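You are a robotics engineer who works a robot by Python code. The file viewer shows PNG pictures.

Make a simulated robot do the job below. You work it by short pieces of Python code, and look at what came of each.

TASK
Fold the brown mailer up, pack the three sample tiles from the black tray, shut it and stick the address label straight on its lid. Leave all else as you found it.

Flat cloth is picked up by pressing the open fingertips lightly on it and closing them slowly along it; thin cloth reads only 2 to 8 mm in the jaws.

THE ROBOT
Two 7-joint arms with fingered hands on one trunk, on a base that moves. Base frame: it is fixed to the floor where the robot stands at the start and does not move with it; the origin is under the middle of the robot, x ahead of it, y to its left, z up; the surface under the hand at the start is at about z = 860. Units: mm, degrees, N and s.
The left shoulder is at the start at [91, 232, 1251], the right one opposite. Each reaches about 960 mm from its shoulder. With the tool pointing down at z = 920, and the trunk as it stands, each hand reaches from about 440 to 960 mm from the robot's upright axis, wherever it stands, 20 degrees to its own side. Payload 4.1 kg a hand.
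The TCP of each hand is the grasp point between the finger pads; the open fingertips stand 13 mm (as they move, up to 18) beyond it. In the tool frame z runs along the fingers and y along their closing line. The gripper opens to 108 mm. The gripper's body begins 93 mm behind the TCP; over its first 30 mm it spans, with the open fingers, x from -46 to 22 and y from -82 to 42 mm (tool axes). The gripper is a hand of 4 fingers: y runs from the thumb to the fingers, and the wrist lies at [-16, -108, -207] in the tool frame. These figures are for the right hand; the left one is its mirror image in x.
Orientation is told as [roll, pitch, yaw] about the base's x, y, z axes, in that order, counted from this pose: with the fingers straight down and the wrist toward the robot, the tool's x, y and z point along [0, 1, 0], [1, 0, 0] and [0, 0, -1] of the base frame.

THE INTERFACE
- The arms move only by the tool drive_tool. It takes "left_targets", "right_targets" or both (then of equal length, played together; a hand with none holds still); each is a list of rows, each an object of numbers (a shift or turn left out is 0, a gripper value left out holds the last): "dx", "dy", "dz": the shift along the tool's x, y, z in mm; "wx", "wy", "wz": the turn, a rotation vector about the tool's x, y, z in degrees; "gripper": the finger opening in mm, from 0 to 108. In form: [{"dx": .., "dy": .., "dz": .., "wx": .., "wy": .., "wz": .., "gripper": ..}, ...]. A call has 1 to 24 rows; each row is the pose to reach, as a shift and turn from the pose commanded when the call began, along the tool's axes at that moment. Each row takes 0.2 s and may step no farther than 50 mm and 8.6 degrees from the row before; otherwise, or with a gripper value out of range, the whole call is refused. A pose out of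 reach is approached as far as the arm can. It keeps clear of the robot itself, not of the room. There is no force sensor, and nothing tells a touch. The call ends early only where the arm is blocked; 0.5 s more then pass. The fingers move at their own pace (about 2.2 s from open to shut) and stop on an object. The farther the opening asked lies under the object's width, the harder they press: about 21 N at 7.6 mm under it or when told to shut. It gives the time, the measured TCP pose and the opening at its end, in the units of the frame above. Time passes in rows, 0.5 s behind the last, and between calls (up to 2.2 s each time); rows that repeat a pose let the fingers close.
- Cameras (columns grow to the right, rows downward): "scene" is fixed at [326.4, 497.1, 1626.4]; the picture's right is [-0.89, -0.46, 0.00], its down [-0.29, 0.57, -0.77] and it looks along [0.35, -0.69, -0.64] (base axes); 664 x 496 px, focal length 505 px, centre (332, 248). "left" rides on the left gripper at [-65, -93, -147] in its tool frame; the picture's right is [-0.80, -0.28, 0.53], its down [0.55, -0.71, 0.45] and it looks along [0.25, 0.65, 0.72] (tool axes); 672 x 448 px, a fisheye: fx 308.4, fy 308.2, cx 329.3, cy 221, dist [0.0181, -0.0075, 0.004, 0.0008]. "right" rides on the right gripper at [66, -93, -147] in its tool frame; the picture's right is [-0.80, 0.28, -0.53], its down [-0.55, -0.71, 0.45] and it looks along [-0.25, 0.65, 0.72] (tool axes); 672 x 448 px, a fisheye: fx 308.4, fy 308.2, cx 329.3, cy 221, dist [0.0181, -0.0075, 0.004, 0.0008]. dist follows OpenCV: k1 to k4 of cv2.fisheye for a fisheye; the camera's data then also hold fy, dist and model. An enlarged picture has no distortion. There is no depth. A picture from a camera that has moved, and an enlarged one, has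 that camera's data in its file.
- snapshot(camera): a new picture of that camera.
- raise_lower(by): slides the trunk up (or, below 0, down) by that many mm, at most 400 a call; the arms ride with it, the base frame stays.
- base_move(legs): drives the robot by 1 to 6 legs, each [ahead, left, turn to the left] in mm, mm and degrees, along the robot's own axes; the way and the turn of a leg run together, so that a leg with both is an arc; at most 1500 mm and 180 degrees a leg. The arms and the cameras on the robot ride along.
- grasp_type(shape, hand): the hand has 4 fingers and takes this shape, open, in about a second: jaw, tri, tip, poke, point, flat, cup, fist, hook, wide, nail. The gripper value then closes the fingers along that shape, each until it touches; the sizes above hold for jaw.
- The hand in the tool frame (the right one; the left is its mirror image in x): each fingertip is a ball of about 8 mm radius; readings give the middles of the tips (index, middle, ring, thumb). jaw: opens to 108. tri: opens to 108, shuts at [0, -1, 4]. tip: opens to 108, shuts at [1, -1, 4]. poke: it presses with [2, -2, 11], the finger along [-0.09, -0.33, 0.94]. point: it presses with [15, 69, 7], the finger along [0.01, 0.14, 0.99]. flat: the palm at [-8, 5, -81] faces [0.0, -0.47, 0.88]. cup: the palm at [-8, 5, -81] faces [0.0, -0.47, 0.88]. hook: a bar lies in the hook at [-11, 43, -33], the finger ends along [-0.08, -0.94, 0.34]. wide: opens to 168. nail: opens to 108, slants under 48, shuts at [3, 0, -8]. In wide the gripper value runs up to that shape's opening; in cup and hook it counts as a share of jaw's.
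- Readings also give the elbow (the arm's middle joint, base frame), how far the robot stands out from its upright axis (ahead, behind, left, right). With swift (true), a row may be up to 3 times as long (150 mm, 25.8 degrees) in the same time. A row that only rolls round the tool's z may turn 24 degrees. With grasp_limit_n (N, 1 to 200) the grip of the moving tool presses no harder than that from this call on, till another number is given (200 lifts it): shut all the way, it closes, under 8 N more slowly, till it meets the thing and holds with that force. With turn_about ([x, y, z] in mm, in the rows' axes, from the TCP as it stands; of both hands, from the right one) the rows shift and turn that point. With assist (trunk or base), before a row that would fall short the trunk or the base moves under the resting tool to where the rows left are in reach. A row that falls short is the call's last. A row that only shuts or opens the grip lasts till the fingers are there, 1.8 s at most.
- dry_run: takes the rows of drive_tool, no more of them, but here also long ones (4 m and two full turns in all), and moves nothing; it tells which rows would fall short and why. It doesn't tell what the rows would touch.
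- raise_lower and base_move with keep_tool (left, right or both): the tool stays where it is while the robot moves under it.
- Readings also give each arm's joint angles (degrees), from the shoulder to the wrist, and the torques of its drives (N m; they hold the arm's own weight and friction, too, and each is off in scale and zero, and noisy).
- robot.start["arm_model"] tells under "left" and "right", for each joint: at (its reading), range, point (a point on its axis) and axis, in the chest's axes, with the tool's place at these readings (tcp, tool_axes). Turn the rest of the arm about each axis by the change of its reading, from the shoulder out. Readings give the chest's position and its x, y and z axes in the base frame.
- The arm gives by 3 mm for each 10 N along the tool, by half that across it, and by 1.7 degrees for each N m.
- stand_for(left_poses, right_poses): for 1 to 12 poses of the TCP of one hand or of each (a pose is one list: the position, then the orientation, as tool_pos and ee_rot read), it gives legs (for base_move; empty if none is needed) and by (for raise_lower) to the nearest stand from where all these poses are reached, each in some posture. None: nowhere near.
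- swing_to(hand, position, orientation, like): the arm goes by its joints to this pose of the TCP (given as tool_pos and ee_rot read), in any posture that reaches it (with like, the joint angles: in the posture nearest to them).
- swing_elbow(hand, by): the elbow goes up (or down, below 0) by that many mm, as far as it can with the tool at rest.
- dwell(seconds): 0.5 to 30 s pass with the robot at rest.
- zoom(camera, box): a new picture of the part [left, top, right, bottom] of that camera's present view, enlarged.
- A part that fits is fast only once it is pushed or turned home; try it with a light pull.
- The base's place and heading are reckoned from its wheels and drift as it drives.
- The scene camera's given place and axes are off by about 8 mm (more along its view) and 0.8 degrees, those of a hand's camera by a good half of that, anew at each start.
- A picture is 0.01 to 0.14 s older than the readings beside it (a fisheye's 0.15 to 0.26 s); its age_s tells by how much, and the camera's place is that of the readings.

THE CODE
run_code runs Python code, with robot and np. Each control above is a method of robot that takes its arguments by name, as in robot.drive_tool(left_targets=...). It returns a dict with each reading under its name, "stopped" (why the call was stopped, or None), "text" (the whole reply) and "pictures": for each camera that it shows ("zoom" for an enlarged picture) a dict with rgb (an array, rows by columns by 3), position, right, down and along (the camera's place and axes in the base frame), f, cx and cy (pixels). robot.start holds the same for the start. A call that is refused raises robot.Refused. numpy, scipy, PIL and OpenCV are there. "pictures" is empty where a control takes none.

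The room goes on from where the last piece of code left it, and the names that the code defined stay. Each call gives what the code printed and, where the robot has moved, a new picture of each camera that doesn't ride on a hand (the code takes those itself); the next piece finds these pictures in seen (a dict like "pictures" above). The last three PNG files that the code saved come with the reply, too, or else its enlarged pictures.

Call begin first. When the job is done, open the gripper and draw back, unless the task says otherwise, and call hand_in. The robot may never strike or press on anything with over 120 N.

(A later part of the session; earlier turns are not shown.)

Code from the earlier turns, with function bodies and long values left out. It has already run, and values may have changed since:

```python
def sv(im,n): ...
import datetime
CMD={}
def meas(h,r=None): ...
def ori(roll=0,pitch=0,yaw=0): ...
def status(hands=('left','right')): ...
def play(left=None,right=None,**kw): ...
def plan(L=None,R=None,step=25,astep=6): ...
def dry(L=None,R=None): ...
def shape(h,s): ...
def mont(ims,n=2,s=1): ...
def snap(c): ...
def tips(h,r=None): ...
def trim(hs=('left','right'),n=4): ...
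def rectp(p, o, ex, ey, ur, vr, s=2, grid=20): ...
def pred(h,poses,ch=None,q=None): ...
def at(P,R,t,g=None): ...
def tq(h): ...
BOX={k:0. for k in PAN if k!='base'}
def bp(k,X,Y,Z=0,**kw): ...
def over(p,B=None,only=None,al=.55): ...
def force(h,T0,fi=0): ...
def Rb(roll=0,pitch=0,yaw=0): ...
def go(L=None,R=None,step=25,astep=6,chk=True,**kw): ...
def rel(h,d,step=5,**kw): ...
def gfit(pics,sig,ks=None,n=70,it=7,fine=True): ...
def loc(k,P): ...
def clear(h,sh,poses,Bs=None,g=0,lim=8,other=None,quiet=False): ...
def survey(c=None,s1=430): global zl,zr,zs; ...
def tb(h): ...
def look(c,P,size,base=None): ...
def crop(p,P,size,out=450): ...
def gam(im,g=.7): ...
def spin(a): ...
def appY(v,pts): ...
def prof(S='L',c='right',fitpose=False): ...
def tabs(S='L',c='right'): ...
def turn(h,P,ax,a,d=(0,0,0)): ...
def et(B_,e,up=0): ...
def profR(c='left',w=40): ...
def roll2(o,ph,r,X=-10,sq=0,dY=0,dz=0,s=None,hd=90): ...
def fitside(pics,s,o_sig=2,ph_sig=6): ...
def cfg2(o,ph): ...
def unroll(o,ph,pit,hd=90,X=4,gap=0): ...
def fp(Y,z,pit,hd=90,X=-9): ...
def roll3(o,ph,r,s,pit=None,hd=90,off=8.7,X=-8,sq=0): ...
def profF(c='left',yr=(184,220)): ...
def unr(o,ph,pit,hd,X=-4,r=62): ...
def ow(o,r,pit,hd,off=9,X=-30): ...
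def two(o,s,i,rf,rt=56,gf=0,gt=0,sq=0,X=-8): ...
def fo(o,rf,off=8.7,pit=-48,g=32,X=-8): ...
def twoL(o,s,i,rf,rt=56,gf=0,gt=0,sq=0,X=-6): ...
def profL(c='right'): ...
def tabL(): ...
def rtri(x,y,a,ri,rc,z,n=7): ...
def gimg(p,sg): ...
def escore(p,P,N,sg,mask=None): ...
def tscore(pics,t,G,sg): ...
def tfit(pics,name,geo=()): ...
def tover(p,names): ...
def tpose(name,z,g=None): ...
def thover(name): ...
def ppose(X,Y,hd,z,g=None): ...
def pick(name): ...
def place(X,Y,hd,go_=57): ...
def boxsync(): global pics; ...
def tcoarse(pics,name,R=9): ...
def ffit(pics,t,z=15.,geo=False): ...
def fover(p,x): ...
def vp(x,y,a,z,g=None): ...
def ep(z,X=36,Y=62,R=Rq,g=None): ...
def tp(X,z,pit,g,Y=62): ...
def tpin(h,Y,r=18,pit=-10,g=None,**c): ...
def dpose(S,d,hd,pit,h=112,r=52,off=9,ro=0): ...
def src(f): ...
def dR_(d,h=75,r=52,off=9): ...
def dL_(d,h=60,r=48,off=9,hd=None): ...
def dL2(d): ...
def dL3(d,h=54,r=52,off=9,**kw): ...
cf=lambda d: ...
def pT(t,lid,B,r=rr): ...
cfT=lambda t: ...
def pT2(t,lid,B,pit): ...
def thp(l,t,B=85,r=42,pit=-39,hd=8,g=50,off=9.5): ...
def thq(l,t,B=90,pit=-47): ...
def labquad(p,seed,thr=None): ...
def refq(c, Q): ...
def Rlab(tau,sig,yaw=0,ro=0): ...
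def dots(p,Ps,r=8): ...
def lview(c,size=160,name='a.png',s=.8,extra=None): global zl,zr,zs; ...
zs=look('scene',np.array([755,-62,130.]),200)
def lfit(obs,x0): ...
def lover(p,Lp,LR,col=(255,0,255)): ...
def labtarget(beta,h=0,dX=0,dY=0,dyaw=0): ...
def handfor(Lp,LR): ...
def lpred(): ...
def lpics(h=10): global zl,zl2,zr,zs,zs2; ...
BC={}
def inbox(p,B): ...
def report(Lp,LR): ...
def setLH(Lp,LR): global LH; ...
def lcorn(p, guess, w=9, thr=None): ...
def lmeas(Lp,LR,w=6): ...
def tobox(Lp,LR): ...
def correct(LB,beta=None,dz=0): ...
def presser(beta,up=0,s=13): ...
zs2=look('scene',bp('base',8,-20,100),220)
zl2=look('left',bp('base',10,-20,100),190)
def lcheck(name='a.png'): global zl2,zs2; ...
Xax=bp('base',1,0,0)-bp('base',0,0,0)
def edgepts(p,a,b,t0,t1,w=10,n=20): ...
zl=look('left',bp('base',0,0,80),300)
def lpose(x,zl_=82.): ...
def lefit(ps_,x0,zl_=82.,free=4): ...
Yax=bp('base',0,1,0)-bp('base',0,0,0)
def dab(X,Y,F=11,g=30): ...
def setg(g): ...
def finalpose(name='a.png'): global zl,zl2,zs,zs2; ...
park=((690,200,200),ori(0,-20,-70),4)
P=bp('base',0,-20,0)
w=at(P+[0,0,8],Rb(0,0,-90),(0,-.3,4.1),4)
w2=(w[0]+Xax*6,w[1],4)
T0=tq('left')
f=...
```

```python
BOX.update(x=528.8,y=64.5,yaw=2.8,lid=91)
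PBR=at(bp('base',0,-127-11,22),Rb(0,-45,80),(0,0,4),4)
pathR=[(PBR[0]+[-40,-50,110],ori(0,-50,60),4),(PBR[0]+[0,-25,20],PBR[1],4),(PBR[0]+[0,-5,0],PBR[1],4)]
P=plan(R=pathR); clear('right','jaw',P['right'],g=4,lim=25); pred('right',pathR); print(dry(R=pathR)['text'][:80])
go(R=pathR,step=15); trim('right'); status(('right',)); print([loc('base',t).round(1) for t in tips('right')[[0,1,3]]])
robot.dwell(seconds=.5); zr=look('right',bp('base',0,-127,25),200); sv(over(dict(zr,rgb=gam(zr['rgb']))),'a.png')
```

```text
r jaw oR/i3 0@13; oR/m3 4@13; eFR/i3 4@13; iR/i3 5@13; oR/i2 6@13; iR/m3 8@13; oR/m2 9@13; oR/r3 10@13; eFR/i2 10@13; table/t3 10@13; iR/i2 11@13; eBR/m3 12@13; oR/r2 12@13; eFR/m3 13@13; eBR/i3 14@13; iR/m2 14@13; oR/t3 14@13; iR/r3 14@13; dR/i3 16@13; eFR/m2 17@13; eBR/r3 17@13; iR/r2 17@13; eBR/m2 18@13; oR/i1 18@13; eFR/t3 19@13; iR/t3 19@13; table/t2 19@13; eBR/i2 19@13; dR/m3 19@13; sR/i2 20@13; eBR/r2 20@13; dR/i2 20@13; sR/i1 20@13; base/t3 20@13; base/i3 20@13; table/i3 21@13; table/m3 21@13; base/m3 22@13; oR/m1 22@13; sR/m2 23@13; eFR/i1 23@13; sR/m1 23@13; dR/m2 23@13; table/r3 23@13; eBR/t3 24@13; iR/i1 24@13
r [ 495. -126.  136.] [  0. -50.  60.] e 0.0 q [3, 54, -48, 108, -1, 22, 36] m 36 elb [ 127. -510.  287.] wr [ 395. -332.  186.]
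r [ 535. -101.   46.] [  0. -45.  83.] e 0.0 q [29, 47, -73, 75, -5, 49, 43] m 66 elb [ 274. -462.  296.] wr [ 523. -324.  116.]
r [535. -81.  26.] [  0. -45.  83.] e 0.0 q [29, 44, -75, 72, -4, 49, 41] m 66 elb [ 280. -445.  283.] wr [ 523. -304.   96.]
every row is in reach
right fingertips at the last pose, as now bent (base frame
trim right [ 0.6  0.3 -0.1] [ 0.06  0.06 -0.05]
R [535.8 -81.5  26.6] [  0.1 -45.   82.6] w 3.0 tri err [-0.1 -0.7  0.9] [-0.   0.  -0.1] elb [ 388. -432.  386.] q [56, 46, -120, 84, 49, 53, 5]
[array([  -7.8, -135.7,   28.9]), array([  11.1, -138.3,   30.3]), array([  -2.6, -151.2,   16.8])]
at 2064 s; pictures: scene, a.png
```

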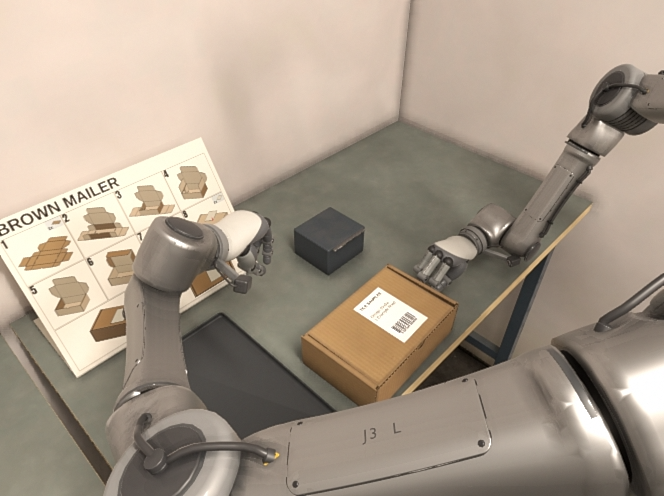

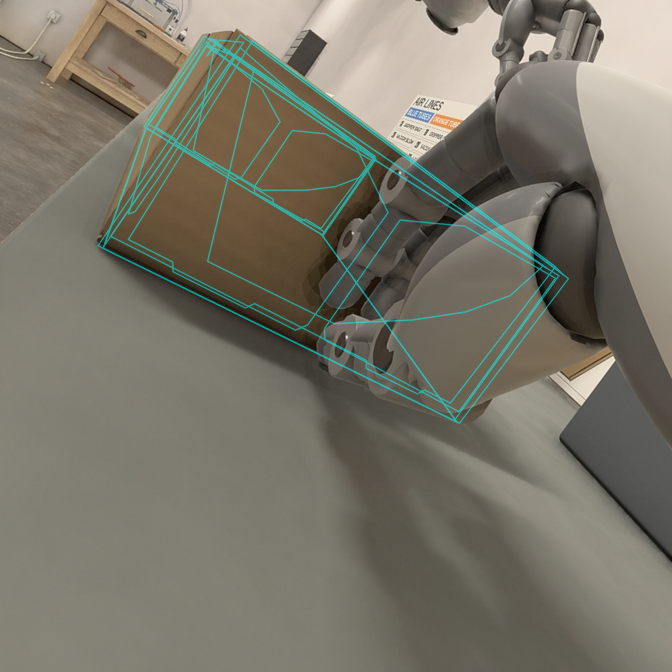

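```python
x5=finalpose('a.png')
w3=(w[0]+Yax*4,w[1],4)
go(L=[(w3[0]+[20,30,50],w3[1],4),w3]); T0=tq('left'); T0R=tq('right'); rel('left',[0,0,-7],step=3)
for k in range(10):
    rel('left',[0,0,-1]); f=force('left',T0)
    if f[2]>8: break
print('F',f.round(1),loc('base',tips('left')[0]).round(1),(meas('left')[0]-CMD['left'][0]).round(1))
for k in range(5):
    rel('left',-Yax*2.5,step=1.5); print('F',force('left',T0).round(1),[loc('base',t).round(1) for t in tips('left')[[0,3]]],(meas('left')[0]-CMD['left'][0]).round(1),'R',force('right',T0R).round(1))
rel('left',[0,0,14],step=3); go(L=[CMD['left'][0]+[0,0,30],park],R=[CMD['right'][0]+[0,-30,15],CMD['right'][0]+[0,-70,70]]); x6=finalpose('b.png')
```

```text
fit {'x': 528.8, 'y': 67.6, 'yaw': 2.9} 450
far mid 55.9 -20.0 yaw 0.64 beta -1.4 n 160 rms 0.08
F [-0.4  1.8  9.9] [  0.3 -27.4  87.3] [ 0.9 -1.8  3.3]
F [-2.   2.6  9.2] [array([  0.1, -29.7,  86.5]), array([  0. , -10.1,  87. ])] [ 0.7 -1.6  2.5] R [-0.2 -0.1 -0.2]
F [-0.9  3.6 10.5] [array([  0.9, -27.8,  87.4]), array([ 1. , -8.8, 88.4])] [1.2 1.4 4. ] R [ 0.7  1.1 -1.9]
F [-0.9  4.8 10.3] [array([  1.5, -33. ,  87.4]), array([  2.3, -11.4,  87.3])] [2.1 1.7 3.7] R [ 0.5  0.6 -1.5]
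F [1.  2.  7.4] [array([ -0.1, -34.2,  86.9]), array([  0.3, -19.2,  87.9])] [ 1.2 -0.1  3. ] R [ 0.6  1.2 -1.5]
F [0.5 2.5 9.3] [array([  0.6, -40.5,  88. ]), array([  1.9, -18.9,  89.9])] [ 1.9 -1.4  5. ] R [ 0.6  0.8 -1.4]
fit {'x': 528.8, 'y': 67.9, 'yaw': 2.8} 448
far mid 56.1 -20.1 yaw 0.71 beta -1.4 n 160 rms 0.08
at 2080 s; pictures: scene, a.png, b.png
```

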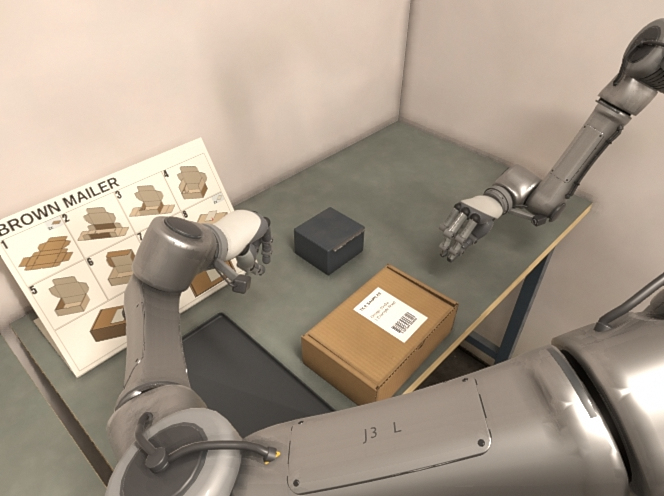

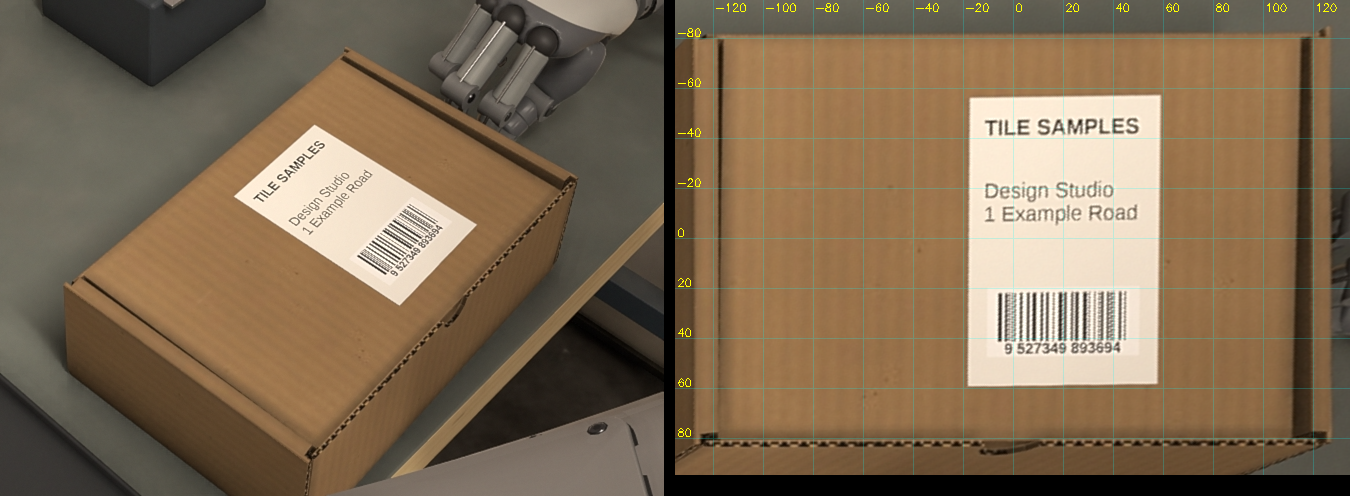

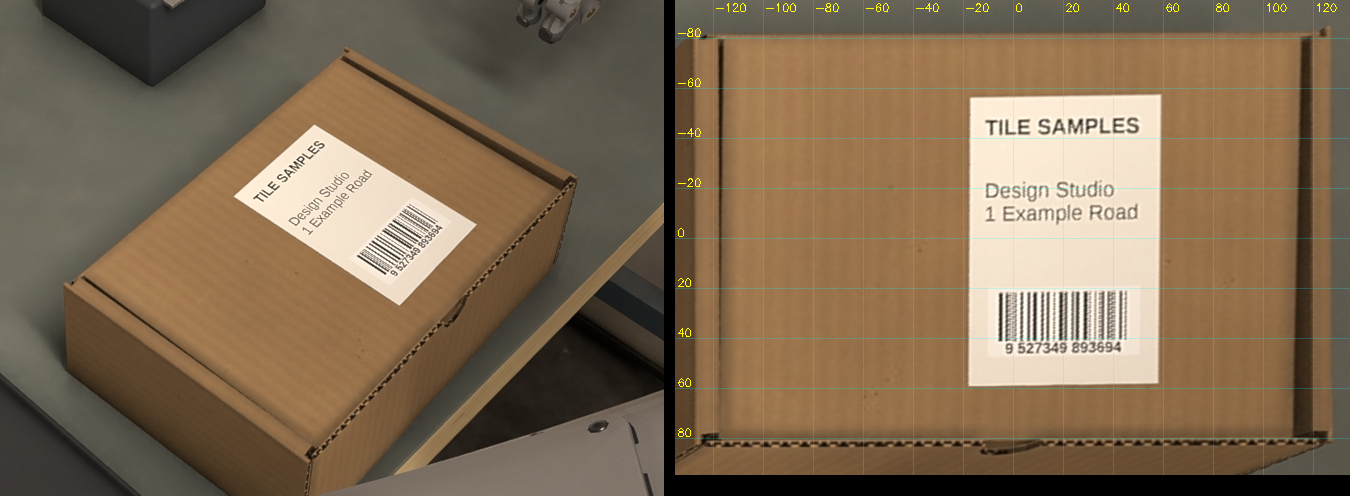

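```python
pR=[((500,-230,190),ori(0,-45,60),4)]; pL=[((560,330,250),ori(0,-25,-55),4)]
pred('right',pR); pred('left',pL)
go(L=pL,R=pR,step=20)
shape('left','jaw'); shape('right','jaw')
play(left=[(CMD['left'][0],CMD['left'][1],100)]*3,right=[(CMD['right'][0],CMD['right'][1],100)]*3,grasp_limit_n=200)
robot.dwell(seconds=15); status()
survey(bp('base',0,0,50),380)
gfit([zs,zr,zl],dict(lid=1.5,B=1.5,F=1.5,x=2,y=2,yaw=.7))
sv(mont([gam(p['rgb']) for p in (zs,zr,zl)],3,.8),'a.png')
s_now=snap('scene'); s0=robot.start['pictures']['scene']['rgb']
sv(mont([np.array(s0),s_now['rgb']],2,1),'b.png')
print(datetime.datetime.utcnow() if hasattr(datetime,'datetime') else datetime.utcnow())
```

```text
r [ 500 -230  190] [  0. -45.  60.] e 0.0 q [1, 69, -41, 110, -1, 29, 47] m 34 elb [ 116. -567.  377.] wr [ 403. -431.  260.]
l [560 330 250] [  0. -25. -55.] e 0.0 q [23, 88, -54, 111, -14, 19, 79] m 33 elb [186. 637. 507.] wr [467. 491. 392.]
L [560.2 329.6 247.4] [  0.2 -25.1 -55.5] w 101.5 jaw err [ 0.2 -0.4 -2.6] [ 0.  -0.2 -0.4] elb [168. 629. 448.] q [10, 79, -33, 105, -41, 28, 102]
R [ 499.  -231.2  189.9] [  0.2 -45.   60.2] w 100.5 jaw err [-1.  -1.2 -0.1] [0.1 0.1 0.3] elb [ 252. -571.  539.] q [58, 83, -116, 122, 63, 44, -8]
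fit {'lid': 91.8, 'B': 89.5, 'F': 91.5, 'x': 527.5, 'y': 66.2, 'yaw': 2.9} 1450
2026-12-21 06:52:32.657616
at 2102 s; pictures: scene, a.png, b.png
```

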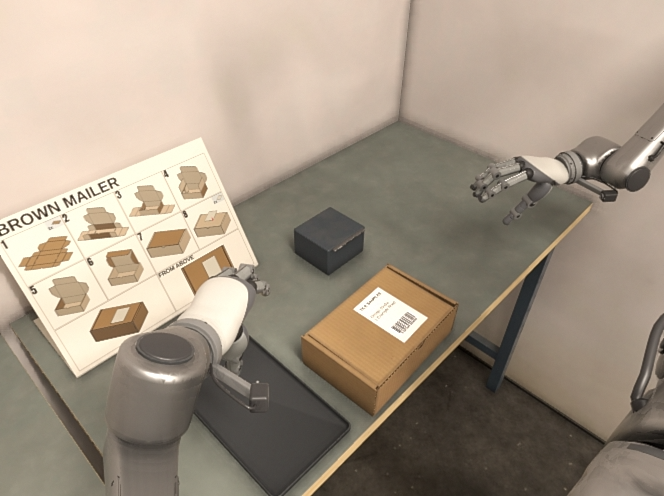

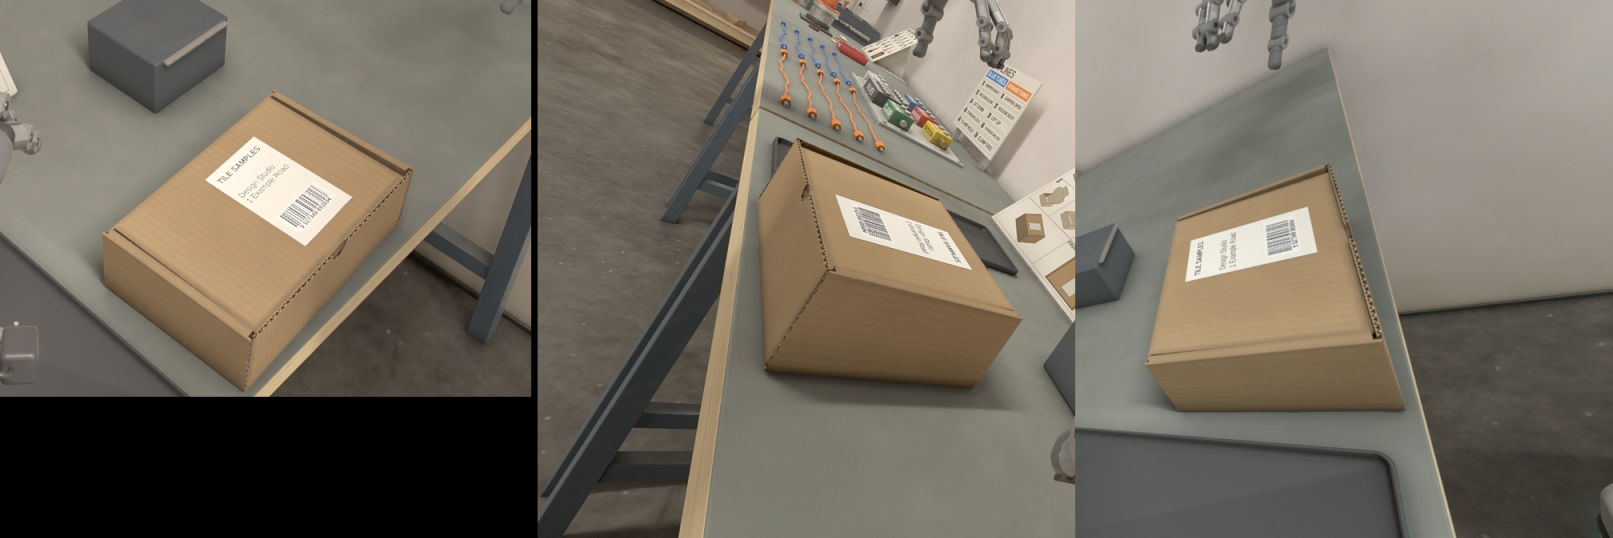

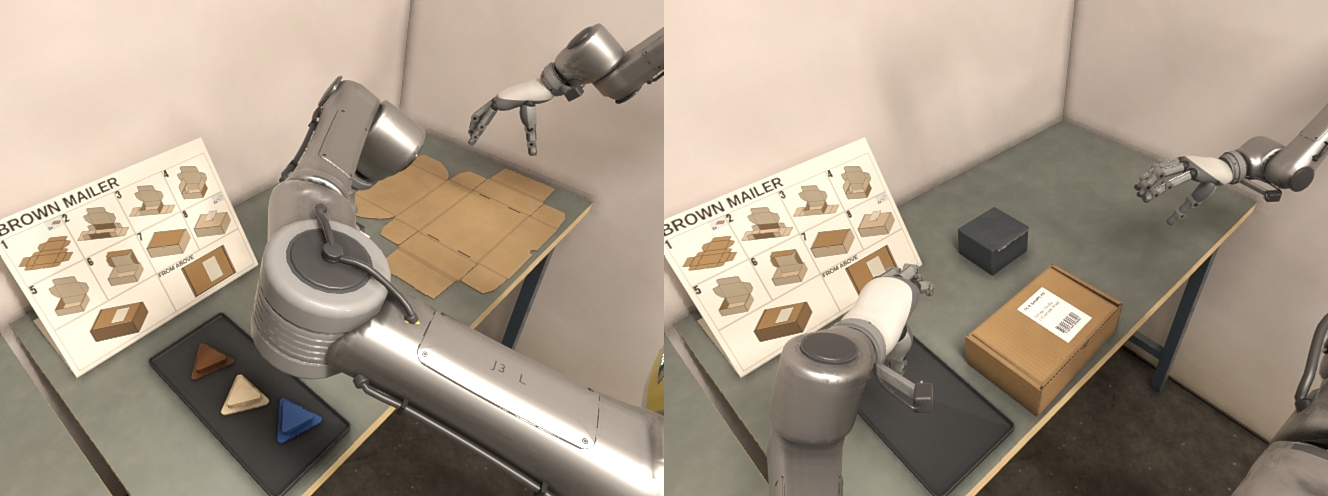

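Request:
hand_in()

```text
Handed in.
```

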